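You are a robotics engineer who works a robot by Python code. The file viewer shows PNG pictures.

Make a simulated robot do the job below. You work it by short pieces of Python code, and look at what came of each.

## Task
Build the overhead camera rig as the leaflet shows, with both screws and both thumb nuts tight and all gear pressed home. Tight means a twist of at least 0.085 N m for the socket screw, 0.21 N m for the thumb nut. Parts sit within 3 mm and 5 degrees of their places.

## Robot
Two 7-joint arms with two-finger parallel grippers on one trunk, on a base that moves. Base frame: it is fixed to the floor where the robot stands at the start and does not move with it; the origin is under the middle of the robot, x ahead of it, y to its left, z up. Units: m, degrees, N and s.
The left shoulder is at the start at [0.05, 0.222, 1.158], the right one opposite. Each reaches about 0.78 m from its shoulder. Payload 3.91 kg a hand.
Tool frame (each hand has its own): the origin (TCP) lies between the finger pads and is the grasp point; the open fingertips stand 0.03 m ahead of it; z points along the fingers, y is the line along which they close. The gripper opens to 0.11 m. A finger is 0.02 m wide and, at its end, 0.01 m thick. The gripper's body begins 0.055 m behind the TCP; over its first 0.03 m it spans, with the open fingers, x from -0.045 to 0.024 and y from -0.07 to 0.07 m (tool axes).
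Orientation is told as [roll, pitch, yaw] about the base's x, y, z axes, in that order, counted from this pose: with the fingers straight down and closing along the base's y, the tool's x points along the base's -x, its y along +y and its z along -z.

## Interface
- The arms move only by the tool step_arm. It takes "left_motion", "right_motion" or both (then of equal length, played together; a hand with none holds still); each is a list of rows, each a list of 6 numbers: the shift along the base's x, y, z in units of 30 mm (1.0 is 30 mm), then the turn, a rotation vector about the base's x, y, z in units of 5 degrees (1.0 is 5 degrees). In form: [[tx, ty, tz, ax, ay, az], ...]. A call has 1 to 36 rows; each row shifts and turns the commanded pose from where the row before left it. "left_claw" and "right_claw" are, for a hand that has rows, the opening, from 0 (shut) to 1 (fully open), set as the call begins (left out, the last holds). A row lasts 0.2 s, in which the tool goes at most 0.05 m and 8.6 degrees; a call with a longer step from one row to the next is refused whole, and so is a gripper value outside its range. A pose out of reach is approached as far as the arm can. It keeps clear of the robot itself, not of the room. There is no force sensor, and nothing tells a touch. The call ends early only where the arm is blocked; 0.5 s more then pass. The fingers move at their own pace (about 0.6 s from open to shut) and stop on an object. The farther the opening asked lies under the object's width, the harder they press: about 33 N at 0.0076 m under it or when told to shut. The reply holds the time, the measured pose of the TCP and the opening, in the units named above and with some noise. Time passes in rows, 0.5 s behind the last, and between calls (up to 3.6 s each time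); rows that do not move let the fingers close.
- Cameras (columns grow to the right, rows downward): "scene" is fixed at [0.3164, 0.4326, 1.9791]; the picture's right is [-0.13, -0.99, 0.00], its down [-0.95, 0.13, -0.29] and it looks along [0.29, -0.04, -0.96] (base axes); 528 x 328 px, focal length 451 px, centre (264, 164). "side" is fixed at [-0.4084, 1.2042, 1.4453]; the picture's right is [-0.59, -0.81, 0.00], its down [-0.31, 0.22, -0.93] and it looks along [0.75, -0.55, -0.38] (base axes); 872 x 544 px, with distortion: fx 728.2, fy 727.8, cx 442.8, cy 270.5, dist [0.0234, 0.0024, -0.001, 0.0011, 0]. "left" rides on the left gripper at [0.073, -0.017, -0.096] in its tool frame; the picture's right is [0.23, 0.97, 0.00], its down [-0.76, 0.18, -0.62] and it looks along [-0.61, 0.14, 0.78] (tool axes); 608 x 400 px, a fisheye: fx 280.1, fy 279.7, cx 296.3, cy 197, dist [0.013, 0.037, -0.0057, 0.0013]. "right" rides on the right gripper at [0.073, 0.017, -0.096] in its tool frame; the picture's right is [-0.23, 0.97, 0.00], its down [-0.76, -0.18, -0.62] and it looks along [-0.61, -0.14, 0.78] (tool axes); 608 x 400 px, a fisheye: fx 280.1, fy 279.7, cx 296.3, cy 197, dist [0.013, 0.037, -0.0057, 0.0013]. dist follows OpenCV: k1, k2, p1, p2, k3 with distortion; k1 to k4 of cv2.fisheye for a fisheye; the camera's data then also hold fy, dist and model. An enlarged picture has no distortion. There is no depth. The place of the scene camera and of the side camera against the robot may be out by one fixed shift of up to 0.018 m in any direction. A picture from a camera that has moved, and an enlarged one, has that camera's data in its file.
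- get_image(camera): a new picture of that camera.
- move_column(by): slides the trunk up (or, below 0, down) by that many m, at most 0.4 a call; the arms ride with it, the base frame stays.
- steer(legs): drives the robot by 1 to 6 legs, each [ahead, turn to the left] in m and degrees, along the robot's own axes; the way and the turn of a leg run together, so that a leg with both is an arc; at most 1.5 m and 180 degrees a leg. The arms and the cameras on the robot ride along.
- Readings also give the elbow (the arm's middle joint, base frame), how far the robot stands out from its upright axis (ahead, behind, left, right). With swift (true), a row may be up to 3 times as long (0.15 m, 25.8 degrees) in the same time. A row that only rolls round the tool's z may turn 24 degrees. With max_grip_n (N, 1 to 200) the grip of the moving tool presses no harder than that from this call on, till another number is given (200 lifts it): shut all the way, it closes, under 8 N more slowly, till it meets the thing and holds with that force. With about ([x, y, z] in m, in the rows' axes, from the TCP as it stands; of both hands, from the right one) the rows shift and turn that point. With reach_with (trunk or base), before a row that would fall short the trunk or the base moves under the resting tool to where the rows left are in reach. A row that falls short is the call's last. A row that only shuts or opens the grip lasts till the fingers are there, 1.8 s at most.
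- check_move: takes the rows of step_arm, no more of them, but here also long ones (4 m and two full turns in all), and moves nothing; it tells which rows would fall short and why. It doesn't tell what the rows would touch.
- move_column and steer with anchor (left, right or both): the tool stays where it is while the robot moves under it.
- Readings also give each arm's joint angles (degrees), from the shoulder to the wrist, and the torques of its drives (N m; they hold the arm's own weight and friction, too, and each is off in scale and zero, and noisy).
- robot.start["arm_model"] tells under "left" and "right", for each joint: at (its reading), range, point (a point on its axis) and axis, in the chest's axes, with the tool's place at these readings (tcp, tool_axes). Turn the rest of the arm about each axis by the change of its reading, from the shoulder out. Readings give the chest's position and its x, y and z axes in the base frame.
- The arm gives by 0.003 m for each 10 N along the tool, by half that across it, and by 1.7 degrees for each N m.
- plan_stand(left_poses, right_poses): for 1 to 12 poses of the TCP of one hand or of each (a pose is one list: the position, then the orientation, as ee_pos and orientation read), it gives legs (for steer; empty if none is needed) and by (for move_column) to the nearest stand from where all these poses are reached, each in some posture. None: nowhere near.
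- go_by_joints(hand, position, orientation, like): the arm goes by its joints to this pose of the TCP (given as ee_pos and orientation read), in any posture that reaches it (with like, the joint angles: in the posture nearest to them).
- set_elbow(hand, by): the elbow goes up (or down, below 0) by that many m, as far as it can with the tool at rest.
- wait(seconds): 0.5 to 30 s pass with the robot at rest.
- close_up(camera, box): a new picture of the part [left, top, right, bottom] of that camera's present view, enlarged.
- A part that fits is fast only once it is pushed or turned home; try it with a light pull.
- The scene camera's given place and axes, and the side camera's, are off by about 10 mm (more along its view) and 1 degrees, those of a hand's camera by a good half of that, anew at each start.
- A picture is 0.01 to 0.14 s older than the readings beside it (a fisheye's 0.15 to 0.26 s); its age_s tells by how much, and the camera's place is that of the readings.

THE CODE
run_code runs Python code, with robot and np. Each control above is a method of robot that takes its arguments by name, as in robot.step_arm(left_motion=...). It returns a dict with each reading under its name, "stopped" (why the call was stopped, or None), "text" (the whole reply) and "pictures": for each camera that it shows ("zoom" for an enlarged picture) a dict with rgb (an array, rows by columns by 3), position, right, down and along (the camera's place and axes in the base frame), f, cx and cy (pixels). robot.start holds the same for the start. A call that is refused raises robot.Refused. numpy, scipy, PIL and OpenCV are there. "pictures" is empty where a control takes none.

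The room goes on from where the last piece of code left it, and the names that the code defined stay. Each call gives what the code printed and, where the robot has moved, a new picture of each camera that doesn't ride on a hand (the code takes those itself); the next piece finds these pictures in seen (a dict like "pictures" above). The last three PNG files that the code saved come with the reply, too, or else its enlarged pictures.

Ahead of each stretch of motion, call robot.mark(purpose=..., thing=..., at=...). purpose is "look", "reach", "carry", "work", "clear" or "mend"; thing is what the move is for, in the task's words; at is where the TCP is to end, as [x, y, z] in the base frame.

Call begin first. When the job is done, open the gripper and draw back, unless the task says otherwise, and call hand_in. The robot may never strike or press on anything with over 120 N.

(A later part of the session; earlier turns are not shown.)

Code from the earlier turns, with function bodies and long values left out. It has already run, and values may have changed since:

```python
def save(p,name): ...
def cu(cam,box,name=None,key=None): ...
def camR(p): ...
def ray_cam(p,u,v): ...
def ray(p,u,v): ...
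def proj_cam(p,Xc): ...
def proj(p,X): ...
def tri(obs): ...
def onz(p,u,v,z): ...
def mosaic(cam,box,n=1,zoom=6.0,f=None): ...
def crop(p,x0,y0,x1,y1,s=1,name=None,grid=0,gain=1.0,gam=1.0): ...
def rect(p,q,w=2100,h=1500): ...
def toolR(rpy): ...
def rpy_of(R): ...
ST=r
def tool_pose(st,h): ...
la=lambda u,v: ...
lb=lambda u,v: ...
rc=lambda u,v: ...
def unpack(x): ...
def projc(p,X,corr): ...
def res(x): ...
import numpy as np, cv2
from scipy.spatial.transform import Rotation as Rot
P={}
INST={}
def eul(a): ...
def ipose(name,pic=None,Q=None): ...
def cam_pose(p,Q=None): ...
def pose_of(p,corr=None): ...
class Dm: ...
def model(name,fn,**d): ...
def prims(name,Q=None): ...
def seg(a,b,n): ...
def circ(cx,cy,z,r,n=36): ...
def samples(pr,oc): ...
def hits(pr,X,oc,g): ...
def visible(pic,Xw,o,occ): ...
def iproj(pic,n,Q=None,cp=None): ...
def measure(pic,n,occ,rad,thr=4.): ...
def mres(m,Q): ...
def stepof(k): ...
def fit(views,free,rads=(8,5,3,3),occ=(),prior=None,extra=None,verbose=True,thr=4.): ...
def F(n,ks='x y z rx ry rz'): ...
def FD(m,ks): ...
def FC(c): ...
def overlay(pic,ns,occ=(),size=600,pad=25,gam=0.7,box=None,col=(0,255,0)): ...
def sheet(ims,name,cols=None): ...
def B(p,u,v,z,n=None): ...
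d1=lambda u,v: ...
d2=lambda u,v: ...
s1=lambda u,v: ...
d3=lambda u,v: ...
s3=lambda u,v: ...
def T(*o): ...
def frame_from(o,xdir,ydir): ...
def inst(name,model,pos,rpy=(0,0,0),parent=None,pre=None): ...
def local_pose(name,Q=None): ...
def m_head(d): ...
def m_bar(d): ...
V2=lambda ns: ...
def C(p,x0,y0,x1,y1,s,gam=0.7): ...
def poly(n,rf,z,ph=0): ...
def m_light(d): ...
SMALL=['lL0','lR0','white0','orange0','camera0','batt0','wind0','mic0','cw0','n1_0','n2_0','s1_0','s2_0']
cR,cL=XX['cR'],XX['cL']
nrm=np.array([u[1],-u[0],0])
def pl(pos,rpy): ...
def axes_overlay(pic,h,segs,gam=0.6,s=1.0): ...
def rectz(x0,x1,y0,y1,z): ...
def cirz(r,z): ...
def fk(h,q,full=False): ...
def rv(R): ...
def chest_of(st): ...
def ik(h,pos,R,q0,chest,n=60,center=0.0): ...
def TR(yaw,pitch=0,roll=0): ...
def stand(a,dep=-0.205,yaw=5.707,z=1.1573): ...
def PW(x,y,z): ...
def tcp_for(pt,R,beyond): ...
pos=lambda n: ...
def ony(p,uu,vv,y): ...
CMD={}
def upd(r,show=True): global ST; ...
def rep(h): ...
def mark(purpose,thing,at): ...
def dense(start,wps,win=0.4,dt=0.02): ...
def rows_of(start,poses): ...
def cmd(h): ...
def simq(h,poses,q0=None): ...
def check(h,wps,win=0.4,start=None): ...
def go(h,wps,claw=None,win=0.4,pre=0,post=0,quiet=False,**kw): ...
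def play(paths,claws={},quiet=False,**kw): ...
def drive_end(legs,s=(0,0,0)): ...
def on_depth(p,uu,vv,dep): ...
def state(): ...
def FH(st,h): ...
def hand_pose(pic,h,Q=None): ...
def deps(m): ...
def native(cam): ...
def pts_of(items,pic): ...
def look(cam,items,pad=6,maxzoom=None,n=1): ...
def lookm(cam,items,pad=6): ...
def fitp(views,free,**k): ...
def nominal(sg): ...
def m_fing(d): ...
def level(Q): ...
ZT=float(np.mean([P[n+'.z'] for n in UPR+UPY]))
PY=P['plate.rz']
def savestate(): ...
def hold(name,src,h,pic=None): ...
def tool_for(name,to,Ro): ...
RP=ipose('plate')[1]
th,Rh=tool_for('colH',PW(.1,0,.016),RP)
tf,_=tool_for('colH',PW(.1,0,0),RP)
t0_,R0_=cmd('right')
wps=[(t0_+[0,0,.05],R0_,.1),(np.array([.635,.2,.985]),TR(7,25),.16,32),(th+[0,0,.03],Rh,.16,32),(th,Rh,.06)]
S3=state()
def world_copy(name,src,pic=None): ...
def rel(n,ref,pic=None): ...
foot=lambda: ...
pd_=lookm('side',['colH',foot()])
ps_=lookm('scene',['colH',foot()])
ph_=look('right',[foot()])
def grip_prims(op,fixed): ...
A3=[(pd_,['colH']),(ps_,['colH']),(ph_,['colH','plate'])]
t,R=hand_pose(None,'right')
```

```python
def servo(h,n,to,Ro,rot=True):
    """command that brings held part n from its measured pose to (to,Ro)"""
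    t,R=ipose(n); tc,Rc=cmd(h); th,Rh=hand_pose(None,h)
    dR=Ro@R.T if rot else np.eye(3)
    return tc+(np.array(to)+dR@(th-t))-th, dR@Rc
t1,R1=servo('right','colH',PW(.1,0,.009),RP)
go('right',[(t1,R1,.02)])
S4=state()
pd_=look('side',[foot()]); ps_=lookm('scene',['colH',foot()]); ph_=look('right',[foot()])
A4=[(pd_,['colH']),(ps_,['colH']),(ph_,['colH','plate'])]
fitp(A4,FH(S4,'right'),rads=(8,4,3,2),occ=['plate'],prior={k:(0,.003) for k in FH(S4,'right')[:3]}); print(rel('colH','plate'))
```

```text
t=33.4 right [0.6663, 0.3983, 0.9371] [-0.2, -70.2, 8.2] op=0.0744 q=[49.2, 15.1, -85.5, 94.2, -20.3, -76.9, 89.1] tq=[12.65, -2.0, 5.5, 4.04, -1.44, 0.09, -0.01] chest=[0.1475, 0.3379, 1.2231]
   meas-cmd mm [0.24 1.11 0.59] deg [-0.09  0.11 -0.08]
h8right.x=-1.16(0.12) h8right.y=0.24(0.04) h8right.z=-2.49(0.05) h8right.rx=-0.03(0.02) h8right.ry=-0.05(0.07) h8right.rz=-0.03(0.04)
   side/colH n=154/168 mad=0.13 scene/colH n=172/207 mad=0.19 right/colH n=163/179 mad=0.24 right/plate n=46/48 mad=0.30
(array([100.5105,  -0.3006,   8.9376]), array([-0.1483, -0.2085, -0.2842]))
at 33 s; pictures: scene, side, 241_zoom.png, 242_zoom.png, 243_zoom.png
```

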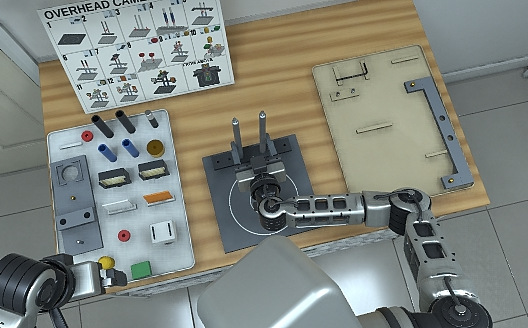

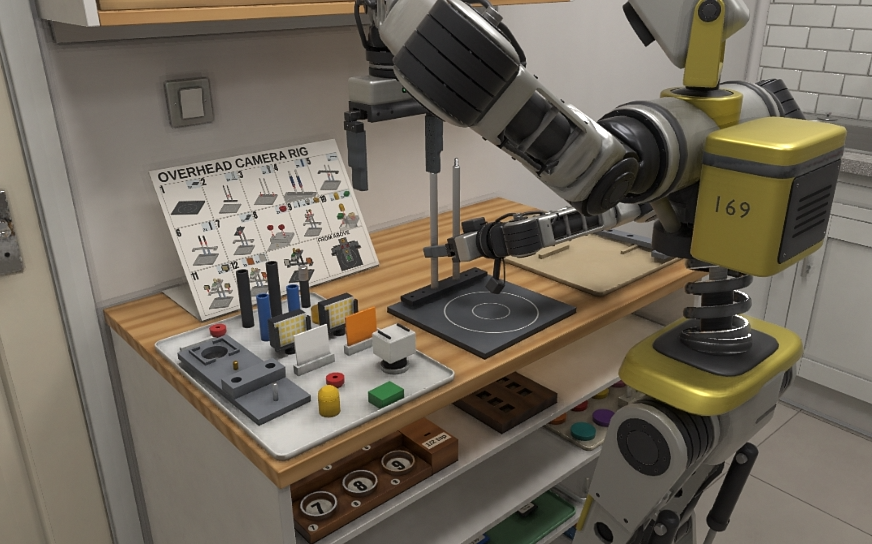

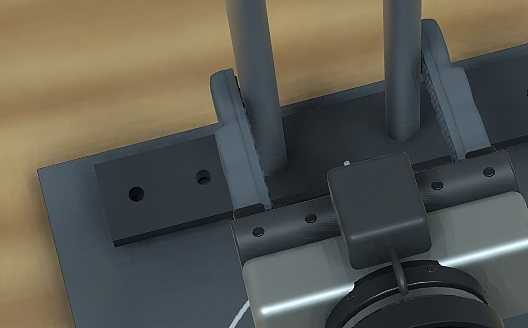

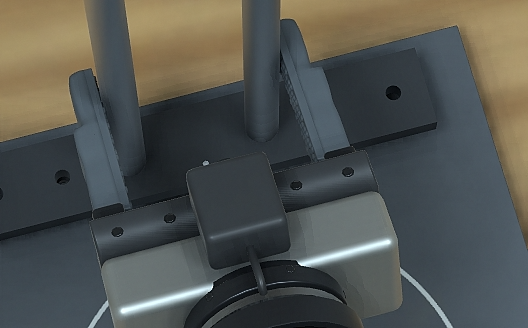

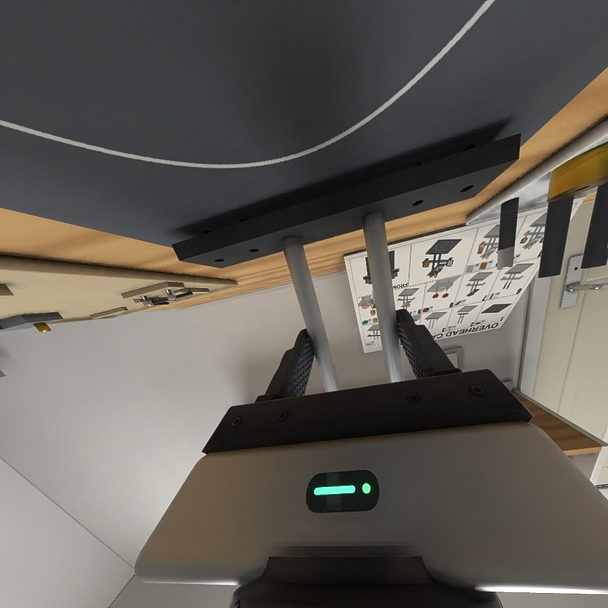

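```python
tc_,Rc_=cmd('right'); t1,R1=servo('right','colH',PW(.1,0,.009),RP)
t1=(t1+tc_)/2; R1=Rot.from_rotvec(rv(R1@Rc_.T)/2).as_matrix()@Rc_
go('right',[(t1-[0,0,.011],R1,.012)])
S5=state()
pd_=look('side',[foot()]); ps_=lookm('scene',['colH',foot()])
world_copy('col','colH'); fitp([(pd_,['col']),(ps_,['col'])],F('col'),rads=(10,6,3,2),occ=['plate']); print(rel('col','plate'))
sheet([overlay(pd_,['col','plate'],size=800)],'a.png')
```

```text
t=34.9 right [0.6669, 0.3975, 0.9357] [0.2, -71.3, 7.9] op=0.0744 q=[48.5, 15.0, -85.7, 93.4, -22.0, -76.1, 90.0] tq=[4.69, 0.24, 0.91, -0.03, 1.67, 0.21, 0.06] chest=[0.1467, 0.3364, 1.2222]
   meas-cmd mm [ 0.92  0.34 10.13] deg [ 0.14 -1.07 -0.14]
col.x=684.04(0.07) col.y=400.79(0.05) col.z=836.69(0.05) col.rx=-0.17(0.02) col.ry=0.95(0.10) col.rz=0.06(0.04)
   side/col n=159/168 mad=0.10 scene/col n=174/208 mad=0.25
(array([100.7181,  -0.4207,   7.2898]), array([-0.0129, -0.2799, -0.0738]))
at 35 s; pictures: scene, side, a.png
```

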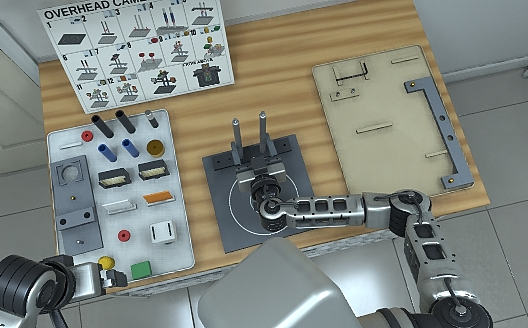

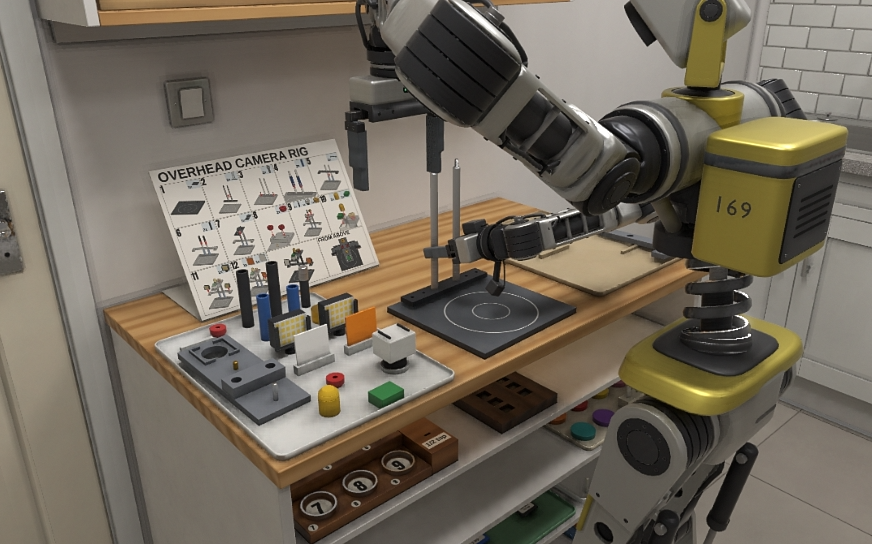

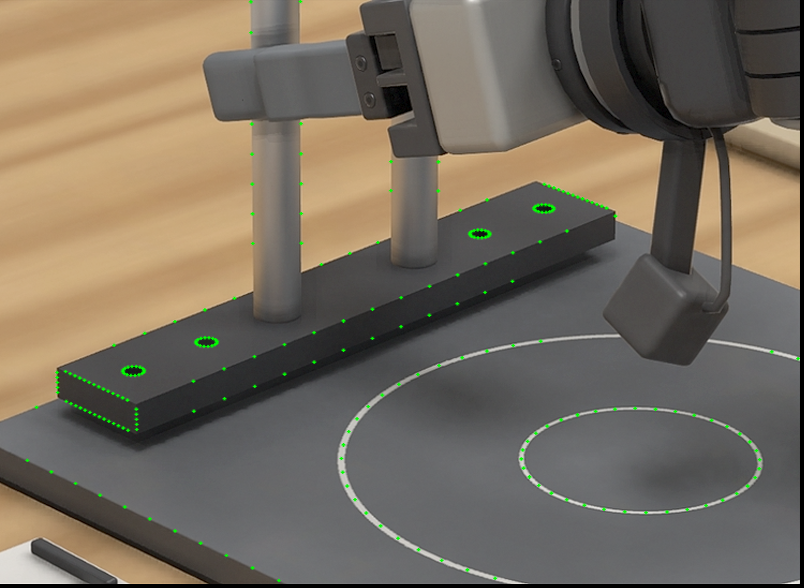

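```python
mark('mend','column',tf)
t2=t1+RP@np.array([-.0005,.0003,-.0002])
go('right',[(t2,R1,.03)])
def colmeas(show=False):
    S=state(); pd_=look('side',[foot()],n=2); ps_=lookm('scene',['col',foot()])
    fitp([(pd_,['col']),(ps_,['col'])],F('col'),rads=(10,6,3,2),occ=['plate'],verbose=False); print(rel('col','plate'))
    sheet([overlay(pd_,['col','plate'],size=800 if show else 200)],'a.png')
    return pd_,ps_
colmeas();
```

```text
t=36.1 right [0.6661, 0.3954, 0.9372] [-0.1, -70.2, 8.1] op=0.0744 q=[48.7, 15.3, -85.0, 94.6, -20.5, -76.8, 88.7] tq=[12.86, -1.98, 5.75, 4.04, -1.5, -0.03, -0.03] chest=[0.1486, 0.3357, 1.2226]
   meas-cmd mm [ 0.65 -1.98  0.83] deg [-0.11  0.   -0.22]
(array([99.2158, -1.9012,  9.5672]), array([-0.1102,  0.0888, -0.1754]))
at 36 s; pictures: scene, side, a.png
```

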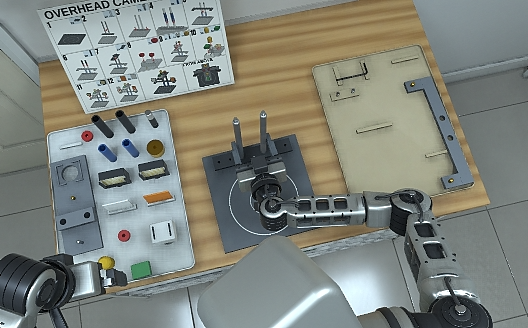

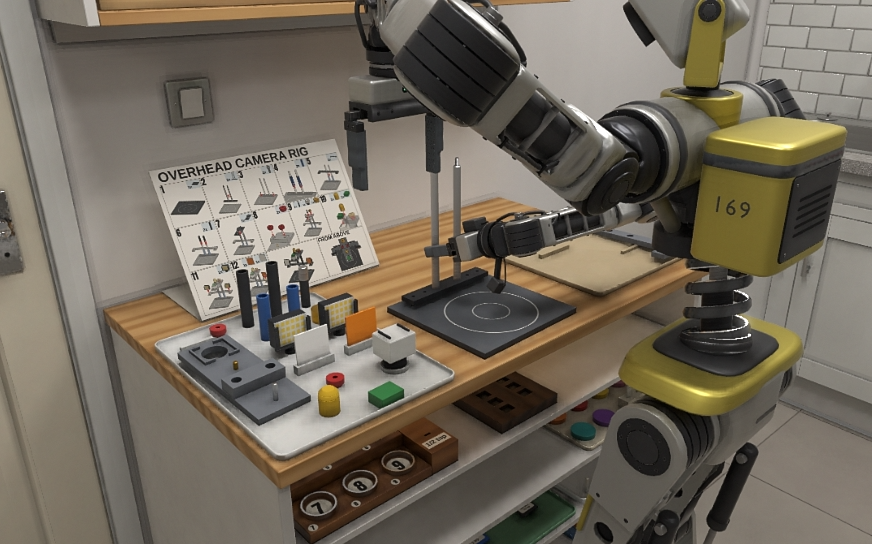

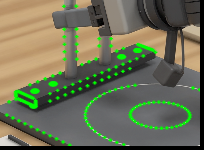

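```python
t3=t2+RP@np.array([.0004,.001,-.001])
go('right',[(t3,R1,.01)])
colmeas();
robot_r=robot.wait(seconds=2.0); upd(robot_r); rep('right'); colmeas();
```

```text
t=37.0 right [0.6656, 0.3977, 0.9353] [-0.2, -70.2, 8.2] op=0.0744 q=[48.6, 14.9, -85.1, 94.0, -20.8, -76.7, 88.9] tq=[12.13, -2.54, 5.55, 3.58, -1.64, -0.09, 0.03] chest=[0.1487, 0.3358, 1.2226]
   meas-cmd mm [-0.1  -0.73 -0.07] deg [-0.15 -0.   -0.22]
(array([99.8831,  0.0515,  7.8509]), array([-0.137 ,  0.0818, -0.1809]))
t=39.0 right [0.6655, 0.3977, 0.9354] [-0.2, -70.2, 8.2] op=0.0744 q=[48.6, 14.9, -85.1, 94.0, -20.7, -76.7, 88.9] tq=[12.42, -2.34, 5.72, 3.82, -1.59, -0.01, 0.01] chest=[0.1487, 0.3357, 1.2226]
   meas-cmd mm [-0.2  -0.73  0.03] deg [-0.15 -0.   -0.22]
(array([99.86  ,  0.1165,  7.8662]), array([-0.1305,  0.0843, -0.1704]))
at 39 s; pictures: scene, side, a.png
```

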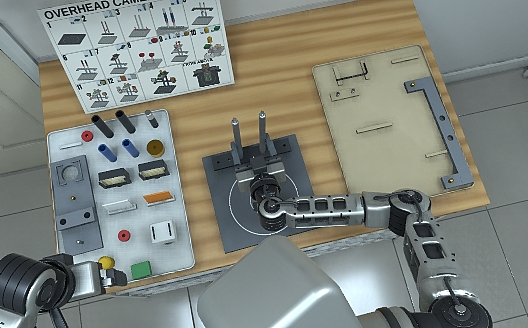

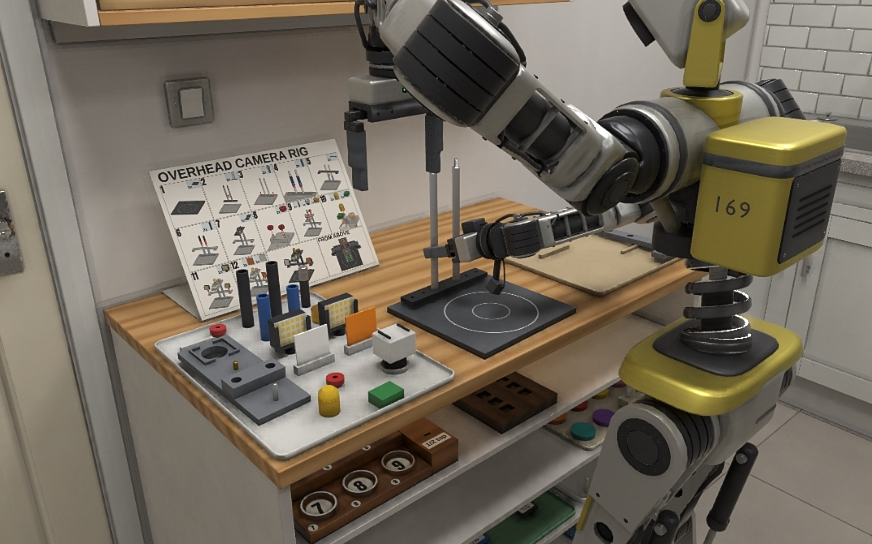

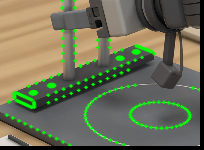

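```python
mark('carry','column',tf)
go('right',[(t3-[0,0,.004],R1,.006)])
colmeas();
```

```text
t=40.3 right [0.6655, 0.3989, 0.9308] [-0.5, -70.4, 8.5] op=0.0744 q=[48.1, 14.8, -85.4, 93.4, -21.6, -76.2, 89.4] tq=[12.03, -2.71, 5.47, 3.89, -1.21, -0.02, 0.03] chest=[0.1487, 0.3358, 1.2226]
   meas-cmd mm [-0.2   0.47 -0.57] deg [-0.22 -0.21 -0.2 ]
(array([99.5575,  0.253 ,  3.0518]), array([-0.203 , -0.075 , -0.0986]))
at 40 s; pictures: scene, side, a.png
```

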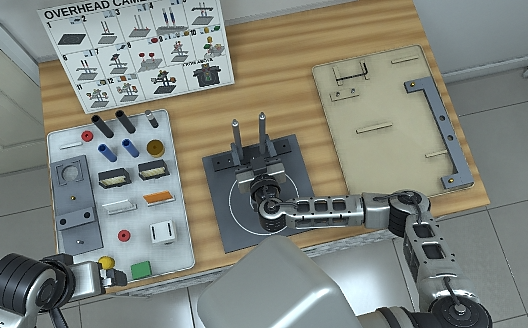

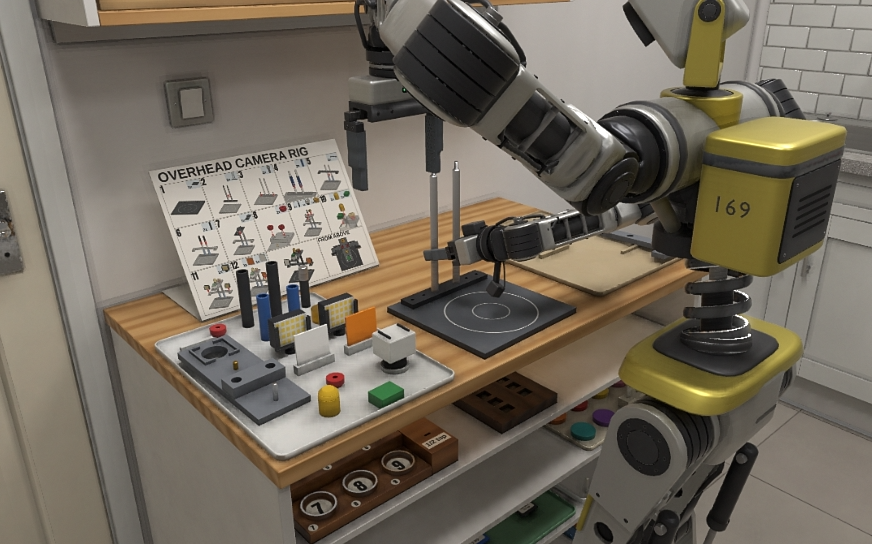

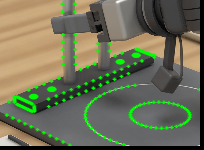

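```python
go('right',[(t3+RP@np.array([.0003,-.0005,-.0115]),R1,.01)])
colmeas(True);
```

```text
t=41.8 right [0.6663, 0.3979, 0.9274] [0.3, -70.5, 7.9] op=0.0744 q=[48.8, 14.6, -86.5, 92.5, -21.3, -76.0, 90.7] tq=[8.73, -1.76, 3.13, 2.02, 0.1, 0.3, -0.03] chest=[0.1483, 0.3359, 1.2226]
   meas-cmd mm [ 0.23 -0.08  3.53] deg [ 0.06 -0.28 -0.05]
(array([100.577 ,   0.596 ,   0.2896]), array([-0.0123, -0.1422, -0.1472]))
at 42 s; pictures: scene, side, a.png
```

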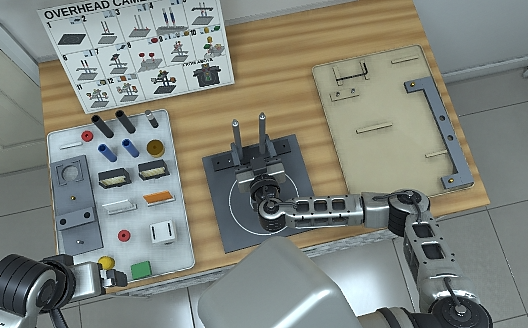

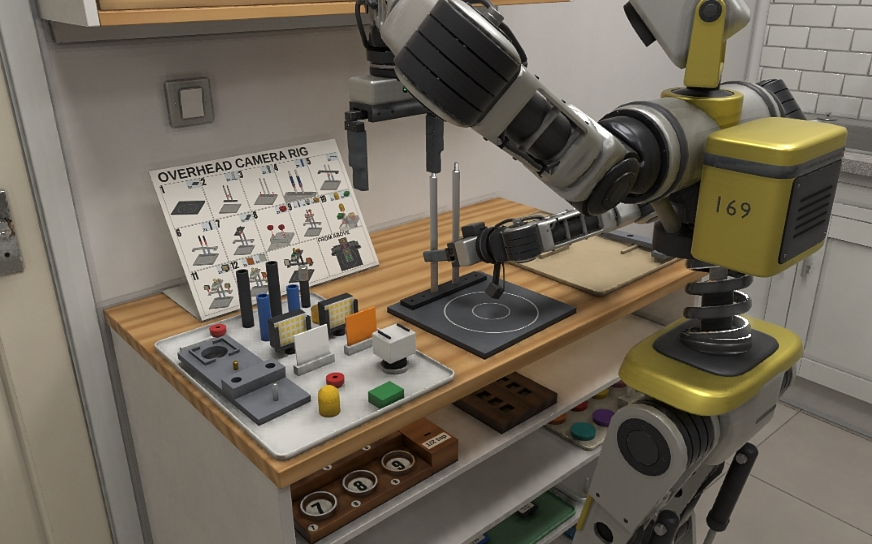

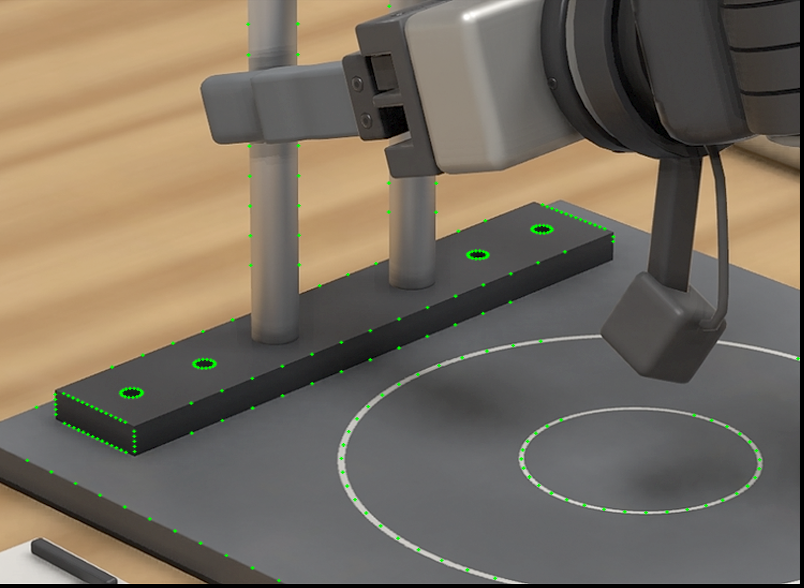

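```python
S=state(); pd_=lookm('side',['plate','col']); ps_=lookm('scene',['col','plate']); 
old={k:P[k] for k in F('plate')}
for p in(pd_,ps_): p['mask']=[]
fitp([(pd_,['col','plate']),(ps_,['col','plate'])],F('col')+F('plate','x y z rz'),rads=(3,2,2)); print(rel('col','plate'),old)
print('start pictures:'); inst('plate_s','plate',[P['plate.'+k] for k in 'xyz'],(0,0,PY)); fit(V2(['plate_s']),F('plate_s','x y z rz'),rads=(3,2))
ims=[]
for y in(.09,.06,-.06,-.09):
    X_=PW(.1,y,.01); uv=proj(ps_,X_)[0]; ims.append(crop(ps_,uv[0]-20,uv[1]-20,uv[0]+20,uv[1]+20,8,gam=.45)['rgb'])
sheet(ims,'a.png')
```

```text
col.x=683.77(0.07) col.y=401.75(0.05) col.z=829.63(0.05) col.rx=-0.20(0.02) col.ry=1.19(0.03) col.rz=0.00(0.04) plate.x=584.26(0.07) plate.y=387.19(0.06) plate.z=829.40(0.06) plate.rz=8.10(0.04)
   side/col n=228/233 mad=0.16 side/plate n=123/134 mad=0.10 scene/col n=176/209 mad=0.22 scene/plate n=91/103 mad=0.29
(array([100.5685,   0.3946,   0.2239]), array([-0.0102, -0.0418, -0.1729])) {'plate.x': np.float64(0.5842608497223315), 'plate.y': np.float64(0.38707273125891095), 'plate.z': np.float64(0.8294020801943933), 'plate.rx': 0.0, 'plate.ry': 0.0, 'plate.rz': np.float64(8.064196509371564)}
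start pictures:
plate_s.x=584.26(0.04) plate_s.y=387.07(0.04) plate_s.z=829.41(0.04) plate_s.rz=8.05(0.02)
   scene/plate_s n=222/224 mad=0.14 side/plate_s n=215/224 mad=0.11
at 42 s; pictures: a.png
```

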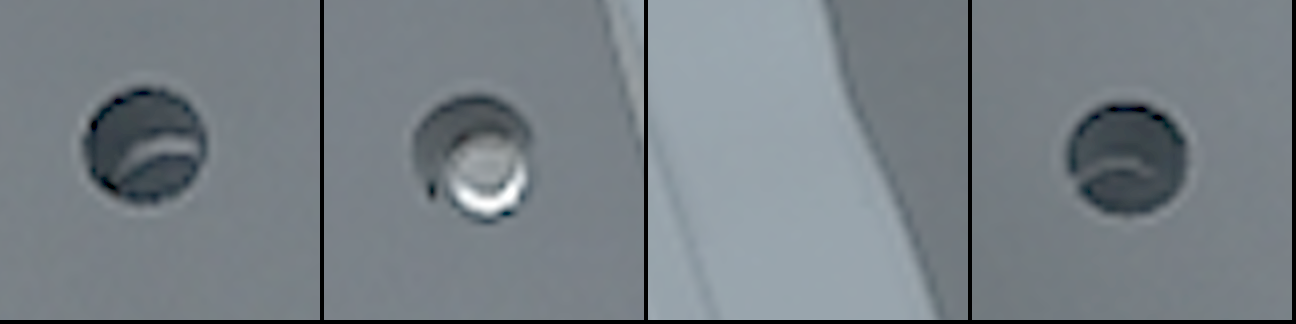

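```python
for k,v in old.items(): P[k]=v
mark('work','column',tf)
tc_,Rc_=cmd('right'); go('right',[(tc_+RP@np.array([-.0009,-.0009,.0015]),eul((0,0,.2))@Rc_,.005)])
colmeas();
```

```text
t=42.6 right [0.666, 0.3977, 0.9274] [0.2, -70.5, 8.1] op=0.0744 q=[48.7, 14.9, -86.4, 92.8, -21.4, -75.8, 90.7] tq=[8.89, -0.81, 3.95, 2.34, -0.1, -0.13, 0.03] chest=[0.1485, 0.3363, 1.2225]
   meas-cmd mm [0.69 0.74 2.03] deg [ 0.03 -0.28 -0.14]
(array([100.2823,   0.5455,   0.2712]), array([-0.0112, -0.0883,  0.0551]))
at 43 s; pictures: scene, side, a.png
```

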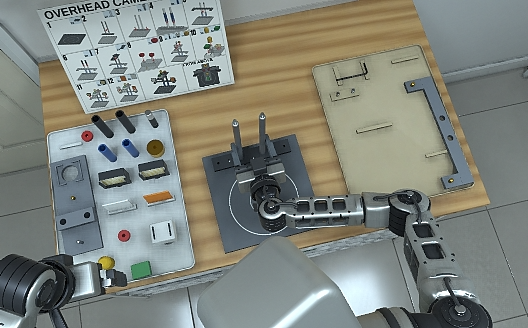

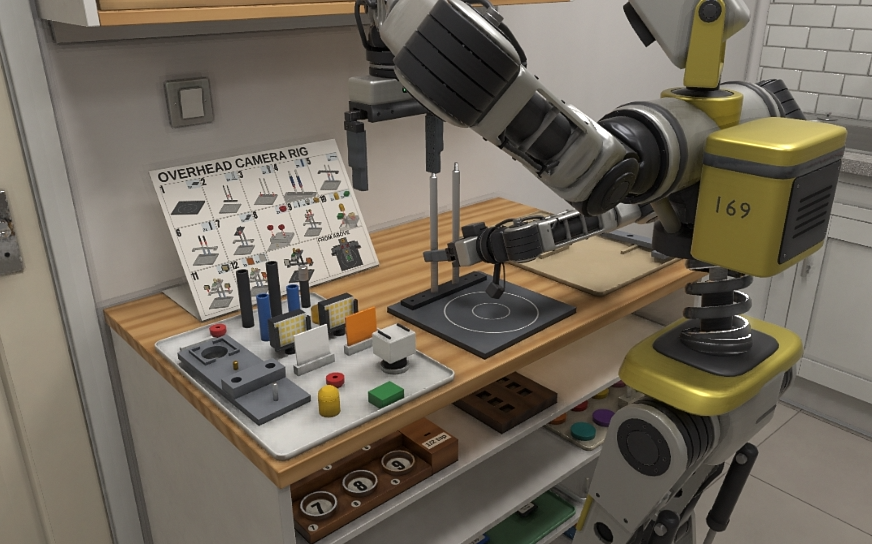

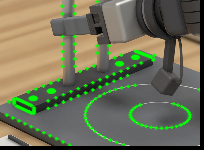

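```python
tc_,Rc_=cmd('right'); go('right',[(tc_+RP@np.array([-.0002,-.0011,.0004]),Rc_,.005)])
colmeas();
```

```text
t=43.5 right [0.6656, 0.3997, 0.9274] [0.3, -70.5, 8.2] op=0.0744 q=[48.7, 15.1, -86.4, 93.1, -21.3, -75.7, 90.6] tq=[9.65, 0.08, 3.92, 2.32, -0.37, -0.48, 0.1] chest=[0.1488, 0.3364, 1.2225]
   meas-cmd mm [0.34 3.86 1.63] deg [ 0.06 -0.28  0.05]
(array([99.8455,  0.4645,  0.2896]), array([-0.0117, -0.1019,  0.2317]))
at 44 s; pictures: scene, side, a.png
```

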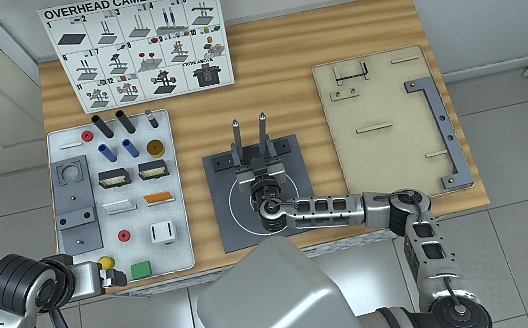

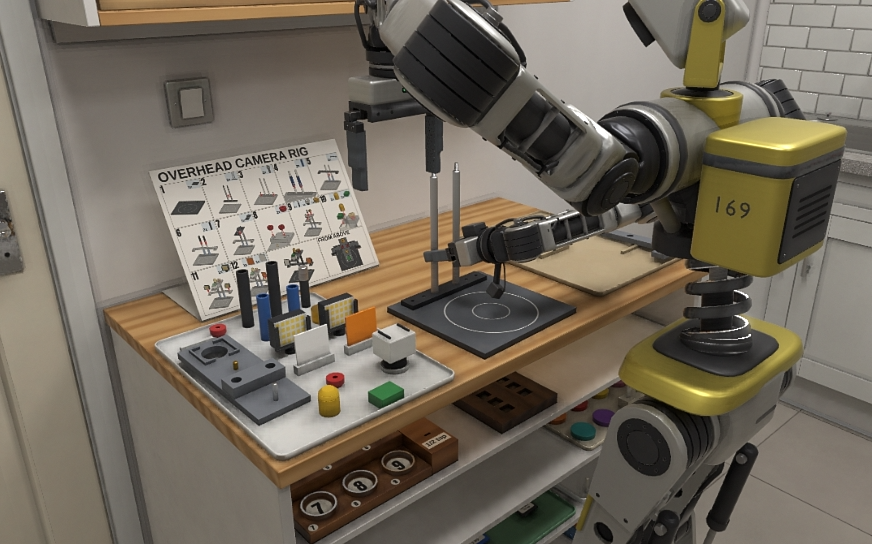

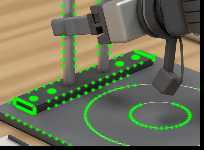

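```python
def drawc(q,X_,col):
    uv=proj(q,X_)-.5
    for a in uv: cv2.circle(q['rgb'],(int(a[0]*16),int(a[1]*16)),14,col,-1,cv2.LINE_AA,4)
def holeview(cam,y,n=4,half=14,gam=.45):
    p=look(cam,[PW(.1,y,.005)],n=n); uv=proj(p,PW(.1,y,.006))[0]; q=crop(p,uv[0]-half,uv[1]-half,uv[0]+half,uv[1]+half,400/(2*half),gam=gam)
    t,R=ipose('col'); tp,Rp=ipose('plate')
    drawc(q,circ(0,y,.01,.00325,24)[0]@R.T+t,(0,255,0))
    if abs(y)>.07: drawc(q,circ(0,y,0,.00325,24)[0]@R.T+t,(255,255,0)); drawc(q,circ(.1,y,0,.0031,24)[0]@Rp.T+tp,(255,0,0))
    else: drawc(q,circ(.1,y,.0068,.0025,24)[0]@Rp.T+tp,(255,0,0))
    return q['rgb']
sheet([holeview('scene',y) for y in(.09,.06,-.09)],'a.png')
```

```text
at 44 s; pictures: a.png
```

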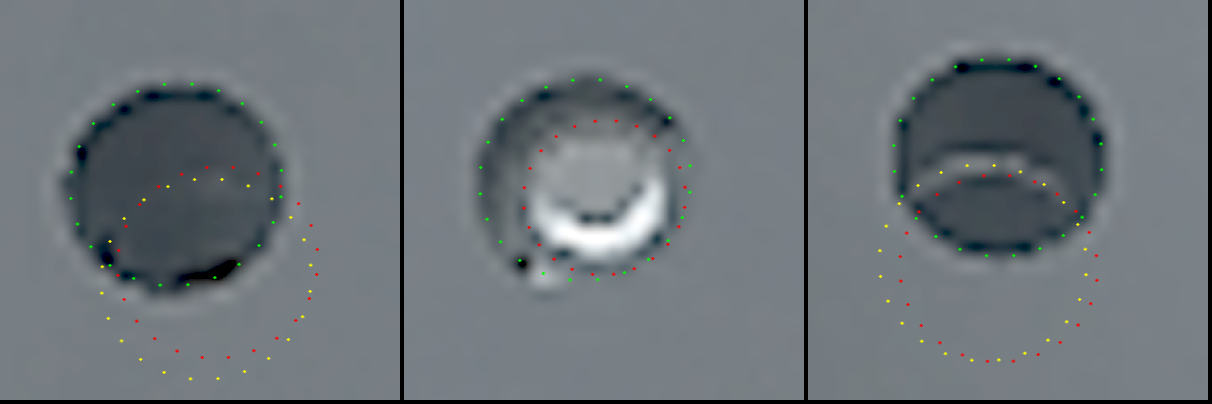

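```python
tc_,Rc_=cmd('right'); go('right',[(tc_+RP@np.array([.0004,-.0003,.0004]),eul((0,0,-.3))@Rc_,.005)])
colmeas();
```

```text
t=44.3 right [0.6653, 0.3996, 0.9274] [0.3, -70.7, 8.2] op=0.0744 q=[48.6, 15.1, -86.5, 93.1, -21.7, -75.7, 90.7] tq=[9.02, -0.18, 3.93, 1.82, -0.41, -0.66, 0.13] chest=[0.1488, 0.3363, 1.2225]
   meas-cmd mm [-0.4   4.    1.23] deg [ 0.09 -0.47  0.35]
(array([99.8646,  0.4431,  0.3294]), array([-0.0132, -0.257 ,  0.1994]))
at 44 s; pictures: scene, side, a.png
```

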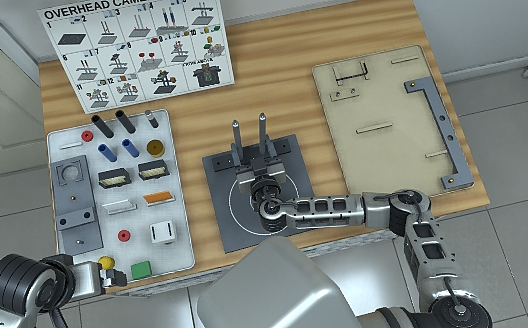

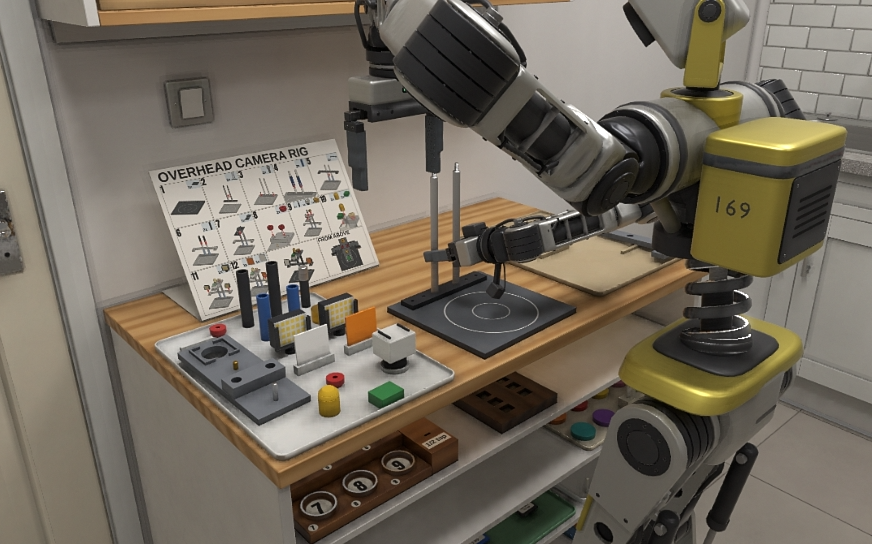

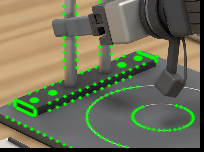

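```python
src5=r'''
def gridbox(x0,x1,y0,y1,z0,z1,s=.005):
    g=np.stack(np.meshgrid(*[np.linspace(a,b,max(2,int(np.ceil((b-a)/s))+1)) for a,b in((x0,x1),(y0,y1),(z0,z1))],indexing='ij'),-1).reshape(-1,3)
    on=(np.isclose(g,[x0,y0,z0])|np.isclose(g,[x1,y1,z1])).any(1); return g[on]
_HB={'body':gridbox(-.024,.024,-.058,.058,-.10,-.054,.006),'box':gridbox(-.046,-.023,-.017,.017,-.098,-.055)}
def hand_spheres(h,op):
    a=op/2; sg=1 if h=='right' else -1; G={}
    f=np.r_[gridbox(-.01,.01,a,a+.011,0,.03,.004),gridbox(-.0105,.0105,a,a+.016,-.055,0,.006)]
    G['finger']=np.c_[np.r_[f,f*[1,-1,1]],np.zeros(2*len(f))]
    for k,v in _HB.items(): G[k]=np.c_[v,np.zeros(len(v))]
    G['wrist']=np.array([[0,0,z,.037] for z in(-.125,-.14,-.155)]+[[0,0,-.19,.046]])
    G['cam']=np.array([[.082,.019*sg,-.107,.023],[.06,.015*sg,-.118,.012],[.04,.01*sg,-.122,.012]])
    return G
def sdf(pr,X):
    d=np.full(len(X),9.)
    for q in pr:
        if q[0]=='box':
            lo=np.array(q[1:7:2]); hi=np.array(q[2:7:2]); e=np.maximum(lo-X,X-hi)
        elif q[0]=='cyl': e=np.stack([np.hypot(X[:,0]-q[1],X[:,1]-q[2])-q[3],np.maximum(q[4]-X[:,2],X[:,2]-q[5])],1)
        else: continue
        d=np.minimum(d,np.linalg.norm(np.maximum(e,0),axis=1)+np.minimum(e.max(1),0))
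    return d
def held_points(n):
    X=[]
    for q in prims(n):
        if q[0]=='box': X.append(gridbox(*q[1:7],s=.008))
        elif q[0]=='cyl': X+=[circ(q[1],q[2],z,q[3],12)[0] for z in np.linspace(q[4],q[5],max(2,int((q[5]-q[4])/.01)))]
    t,R=local_pose(n); X=np.concatenate(X)@R.T+t; return np.c_[X,np.zeros(len(X))]
def clear(h,poses,op,held=None,skip=(),q0=None,lim=.025,chest=None,world=None):
    G=hand_spheres(h,op); best={}; q=np.array(q0 if q0 is not None else ST[h+'_joint angles'],float); ch=chest or chest_of(ST)
    if held: G['held']=held_points(held)
    obs=[(n,)+ipose(n)+(prims(n),) for n in (world or WORLD) if n not in skip]; qs=[]; worst=0
    for i,(p,R) in enumerate(poses):
        q,e,er,pts=ik(h,p,R,q,ch,n=25); qs.append(q); worst=max(worst,e)
        W={k:np.c_[v[:,:3]@R.T+p,v[:,3]] for k,v in G.items()}
        s=np.linspace(.15,1,10)[:,None]; W['fore']=np.c_[pts[5]+(pts[3]-pts[5])*s,.038+.022*s**2]; W['upper']=np.c_[pts[3]+(pts[1]-pts[3])*s,.05+0*s]
        for n,t,Ro,pr in obs:
            for k,v in W.items():
                d=(sdf(pr,(v[:,:3]-t)@Ro)-v[:,3]).min()
                if d<lim and d<best.get((k,n),(9,))[0]: best[(k,n)]=(d,i)
    qs=np.array(qs)
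    print(len(poses),'rows; ik err %.4f; q min'%worst,np.round(qs.min(0)),'max',np.round(qs.max(0)),'end',np.round(qs[-1]),'elbow',np.round(pts[3],3))
    print('   near:',', '.join('%s-%s %.1f@%d'%(k,n,d*1000,i) for (k,n),(d,i) in sorted(best.items(),key=lambda a:a[1][0])))
    return qs[-1]
def plan(h,wps,op,held=None,skip=(),win=.4,start=None,**k):
    return clear(h,dense(start or cmd(h),wps,win),op,held,skip,**k)
'''
open('lib5.py','w').write(src5); exec(src5)
# fixed things in counter axes (depth, along)
cz=ZT-.005
model('room',lambda d:[('box',0,.68,-.25,.868,cz-.04,cz),('box',.39,.68,-.26,.88,1.35,2.0),('box',.68,.8,-1,2,0,2.5),('box',.47,.68,.42,.80,cz,.90),('box',.51,.68,.42,.80,.9,1.08)])
model('trays',lambda d:[('box',.01,.47,.52,.85,cz,ZT),('box',.04,.49,-.225,.125,cz,ZT),('box',.372,.394,0.0,.078,ZT,ZT+.008),('box',.41,.47,-.02,.08,ZT,ZT+.014),
   ('box',.186,.204,.648,.724,ZT,ZT+.016),('box',.186,.204,.548,.624,ZT,ZT+.016)])
o_=nrm*(cR@nrm); o_[2]=0
inst('room','room',o_,(0,0,5.707)); inst('trays','trays',o_,(0,0,5.707))
WORLD=['room','trays','plate','col','head0','bar0','b1_0','b2_0','k1_0','k2_0']+SMALL
def TP(pt,R,loc): return np.array(pt)-R@np.array(loc)
Rs=TR(PY-3,32); sloc=(.005,0,.026)
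hd=lambda n:ipose(n)[0]+[0,0,.019]
ts=TP(hd('s1_0'),Rs,sloc); tc_,Rc_=cmd('right')
t_rel=tc_+RP@np.array([0,.002,0])
wps=[(t_rel-Rc_[:,2]*.04,Rc_,.08),(np.array([.635,.27,.945]),TR(PY,58),.18),(ts+[-.05,.02,.05],Rs,.18),(ts+[0,0,.02],Rs,.08)]
q=plan('right',wps,.1,start=(t_rel,Rc_))
clear('right',[(ts,Rs)],.026,q0=q)
for y in(.09,-.09): clear('right',[(TP(PW(.1,y,.019),Rs,sloc),Rs)],.026,q0=q)
```

```text
17 rows; ik err 0.0000; q min [ 47.  15. -87.  61. -22. -82.  36.] max [ 64.  45. -77. 117.  54. -50.  90.] end [ 64.  34. -77.  61.  54. -50.  36.] elbow [ 0.473 -0.001  1.114]
   near: finger-col 11.1@0, finger-s2_0 11.1@16, finger-trays 25.0@16
1 rows; ik err 0.0000; q min [ 63.  32. -78.  57.  53. -48.  36.] max [ 63.  32. -78.  57.  53. -48.  36.] end [ 63.  32. -78.  57.  53. -48.  36.] elbow [0.473 0.006 1.106]
   near: finger-trays 5.0@0, finger-s1_0 8.1@0, finger-s2_0 15.2@0, finger-room 18.0@0
1 rows; ik err 0.0000; q min [ 60.  -8. -85.  60.  29. -73.  76.] max [ 60.  -8. -85.  60.  29. -73.  76.] end [ 60.  -8. -85.  60.  29. -73.  76.] elbow [0.47 0.21 1.08]
   near: finger-col 2.7@0, finger-plate 8.1@0, body-col 12.8@0
1 rows; ik err 0.0000; q min [ 59.  25. -83.  89.  31. -71.  72.] max [ 59.  25. -83.  89.  31. -71.  72.] end [ 59.  25. -83.  89.  31. -71.  72.] elbow [0.473 0.041 1.08 ]
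   near: finger-col 2.6@0, body-col 6.8@0, finger-plate 7.6@0
at 44 s; pictures: none, as the robot has not moved
```

```python
mark('clear','column',t_rel-Rc_[:,2]*.04)
play({'right':[(t_rel,Rc_)]*2+dense((t_rel,Rc_),wps[:1],.2)},{'right':.1},quiet=True)
mark('reach','socket screw',ts)
go('right',wps[1:],claw=.026)
S6=state()
pd_=lookm('side',['plate','col']); ps_=lookm('scene',['col','plate'])
CM=[(pd_,['col','plate']),(ps_,['col','plate'])]
fitp(CM,F('col')+F('plate','x y z rz'),rads=(4,3,2)); print(rel('col','plate'))
ph=look('right',['s1_0','s2_0'],n=2)
sheet([overlay(ph,['s1_0','s2_0'],size=700,pad=80),S6['native']['right']['rgb']],'a.png')
```

```text
t=49.3 right [0.8193, 0.1453, 0.8845] [0.3, -32.1, 5.1] op=0.0261 q=[63.4, 33.8, -75.9, 60.7, 53.2, -50.5, 35.4] tq=[13.84, 2.09, 4.84, 1.71, -0.28, 0.42, 0.05] chest=[0.1485, 0.3363, 1.2222]
   meas-cmd mm [-0.01  2.31 -0.75] deg [ 0.26 -0.08  0.2 ]
col.x=683.11(0.06) col.y=401.47(0.05) col.z=829.67(0.05) col.rx=-0.24(0.02) col.ry=1.45(0.03) col.rz=0.35(0.04) plate.x=584.30(0.05) plate.y=387.09(0.05) plate.z=829.36(0.05) plate.rz=8.07(0.04)
   side/col n=245/254 mad=0.15 side/plate n=146/157 mad=0.10 scene/col n=213/248 mad=0.24 scene/plate n=169/174 mad=0.14
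(array([99.8531,  0.3671,  0.311 ]), array([-0.009 ,  0.2201,  0.2159]))
at 49 s; pictures: scene, side, a.png
```

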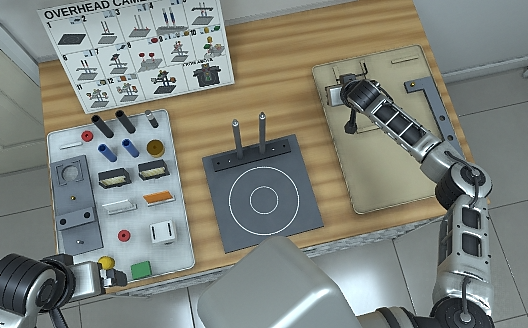

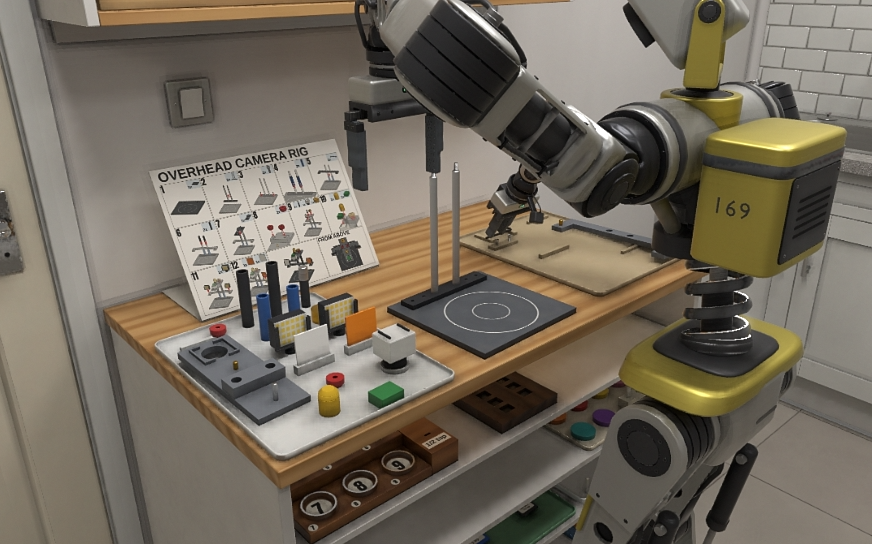

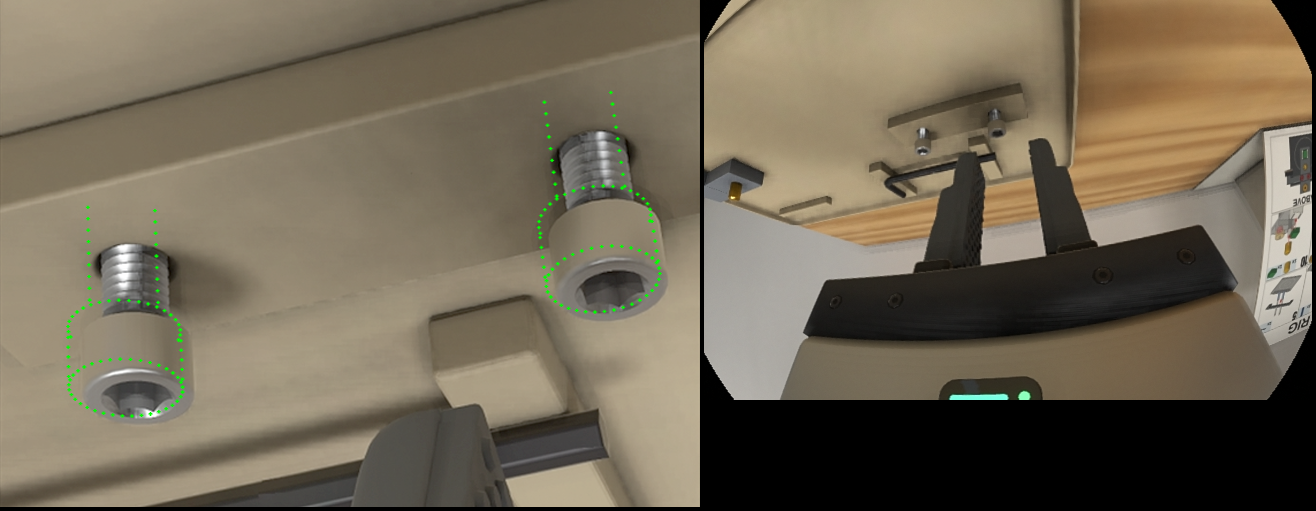

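```python
model('screw',lambda d:[('cyl',0,0,d.r,d.L,d.L+d.h-.0005,'bs',6),('circ',0,0,d.L+d.h-.0005,d.r),('cyl',0,0,d.sr,d.z0,d.L,'s',10)],r=.005,L=.016,h=.006,sr=.00295,z0=.0085)
ph['rs']=3
fitp([(ph,['s1_0','s2_0'])],FH(S6,'right'),rads=(8,5,3,2),prior={k:(0,.0015) for k in FH(S6,'right')[:3]})
t,R=hand_pose(None,'right'); print('hand-cmd',(t-CMD['right'][0])*1000,np.degrees(rv(R@CMD['right'][1].T)),S6['raw_right'])
print('screw head in tool',(hd('s1_0')-t)@R*1000)
sheet([overlay(ph,['s1_0','s2_0'],size=700,pad=40)],'a.png')
```

```text
h19right.x=-1.28(0.15) h19right.y=-0.57(0.07) h19right.z=-0.64(0.10) h19right.rx=-0.03(0.07) h19right.ry=0.02(0.10) h19right.rz=-0.01(0.08)
   right/s1_0 n=64/83 mad=0.50 right/s2_0 n=51/86 mad=0.72
hand-cmd [-1.9163  1.482  -1.4581] [ 0.2221 -0.0424  0.243 ] (array([0.8193, 0.1453, 0.8845]), array([0.8181, 0.1448, 0.8844]))
screw head in tool [13.3667 -1.8574 42.6427]
at 49 s; pictures: a.png
```

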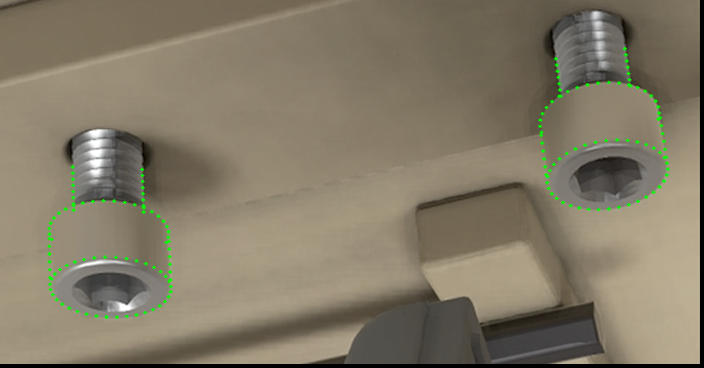

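```python
def hoff(h):
    t,R=hand_pose(None,h); return t-cmd(h)[0]
off=hoff('right')
go('right',[(ts-off,Rs,.03)])
def hfit(h,views,sig=.0015,**k):
    S=state(); k.setdefault('rads',(8,5,3,2))
    fitp(views,FH(S,h),prior={n:(0,sig) for n in FH(S,h)[:3]},**k); print('hand-cmd',np.round(hoff(h)*1000,2))
ph=look('right',['s1_0','s2_0']); ph['rs']=3
hfit('right',[(ph,['s1_0','s2_0'])]); t,R=hand_pose(None,'right'); print('screw head in tool',(hd('s1_0')-t)@R*1000)
sheet([overlay(ph,['s1_0','s2_0'],size=700,pad=80)],'a.png')
```

```text
t=50.7 right [0.8203, 0.1409, 0.8661] [0.2, -32.1, 5.1] op=0.0261 q=[61.9, 32.4, -75.8, 57.2, 53.2, -47.9, 34.0] tq=[14.01, 1.75, 4.58, 1.38, -0.21, 0.36, -0.01] chest=[0.1485, 0.3363, 1.2222]
   meas-cmd mm [-0.93 -0.61 -0.61] deg [ 0.18 -0.08  0.14]
h20right.x=-0.87(0.14) h20right.y=0.32(0.05) h20right.z=0.66(0.08) h20right.rx=0.08(0.06) h20right.ry=0.03(0.10) h20right.rz=-0.05(0.09)
   right/s1_0 n=63/86 mad=0.70 right/s2_0 n=49/86 mad=0.65
hand-cmd [-2.   -0.02 -0.66]
screw head in tool [ 5.2885  1.3625 26.7934]
at 51 s; pictures: scene, side, a.png
```

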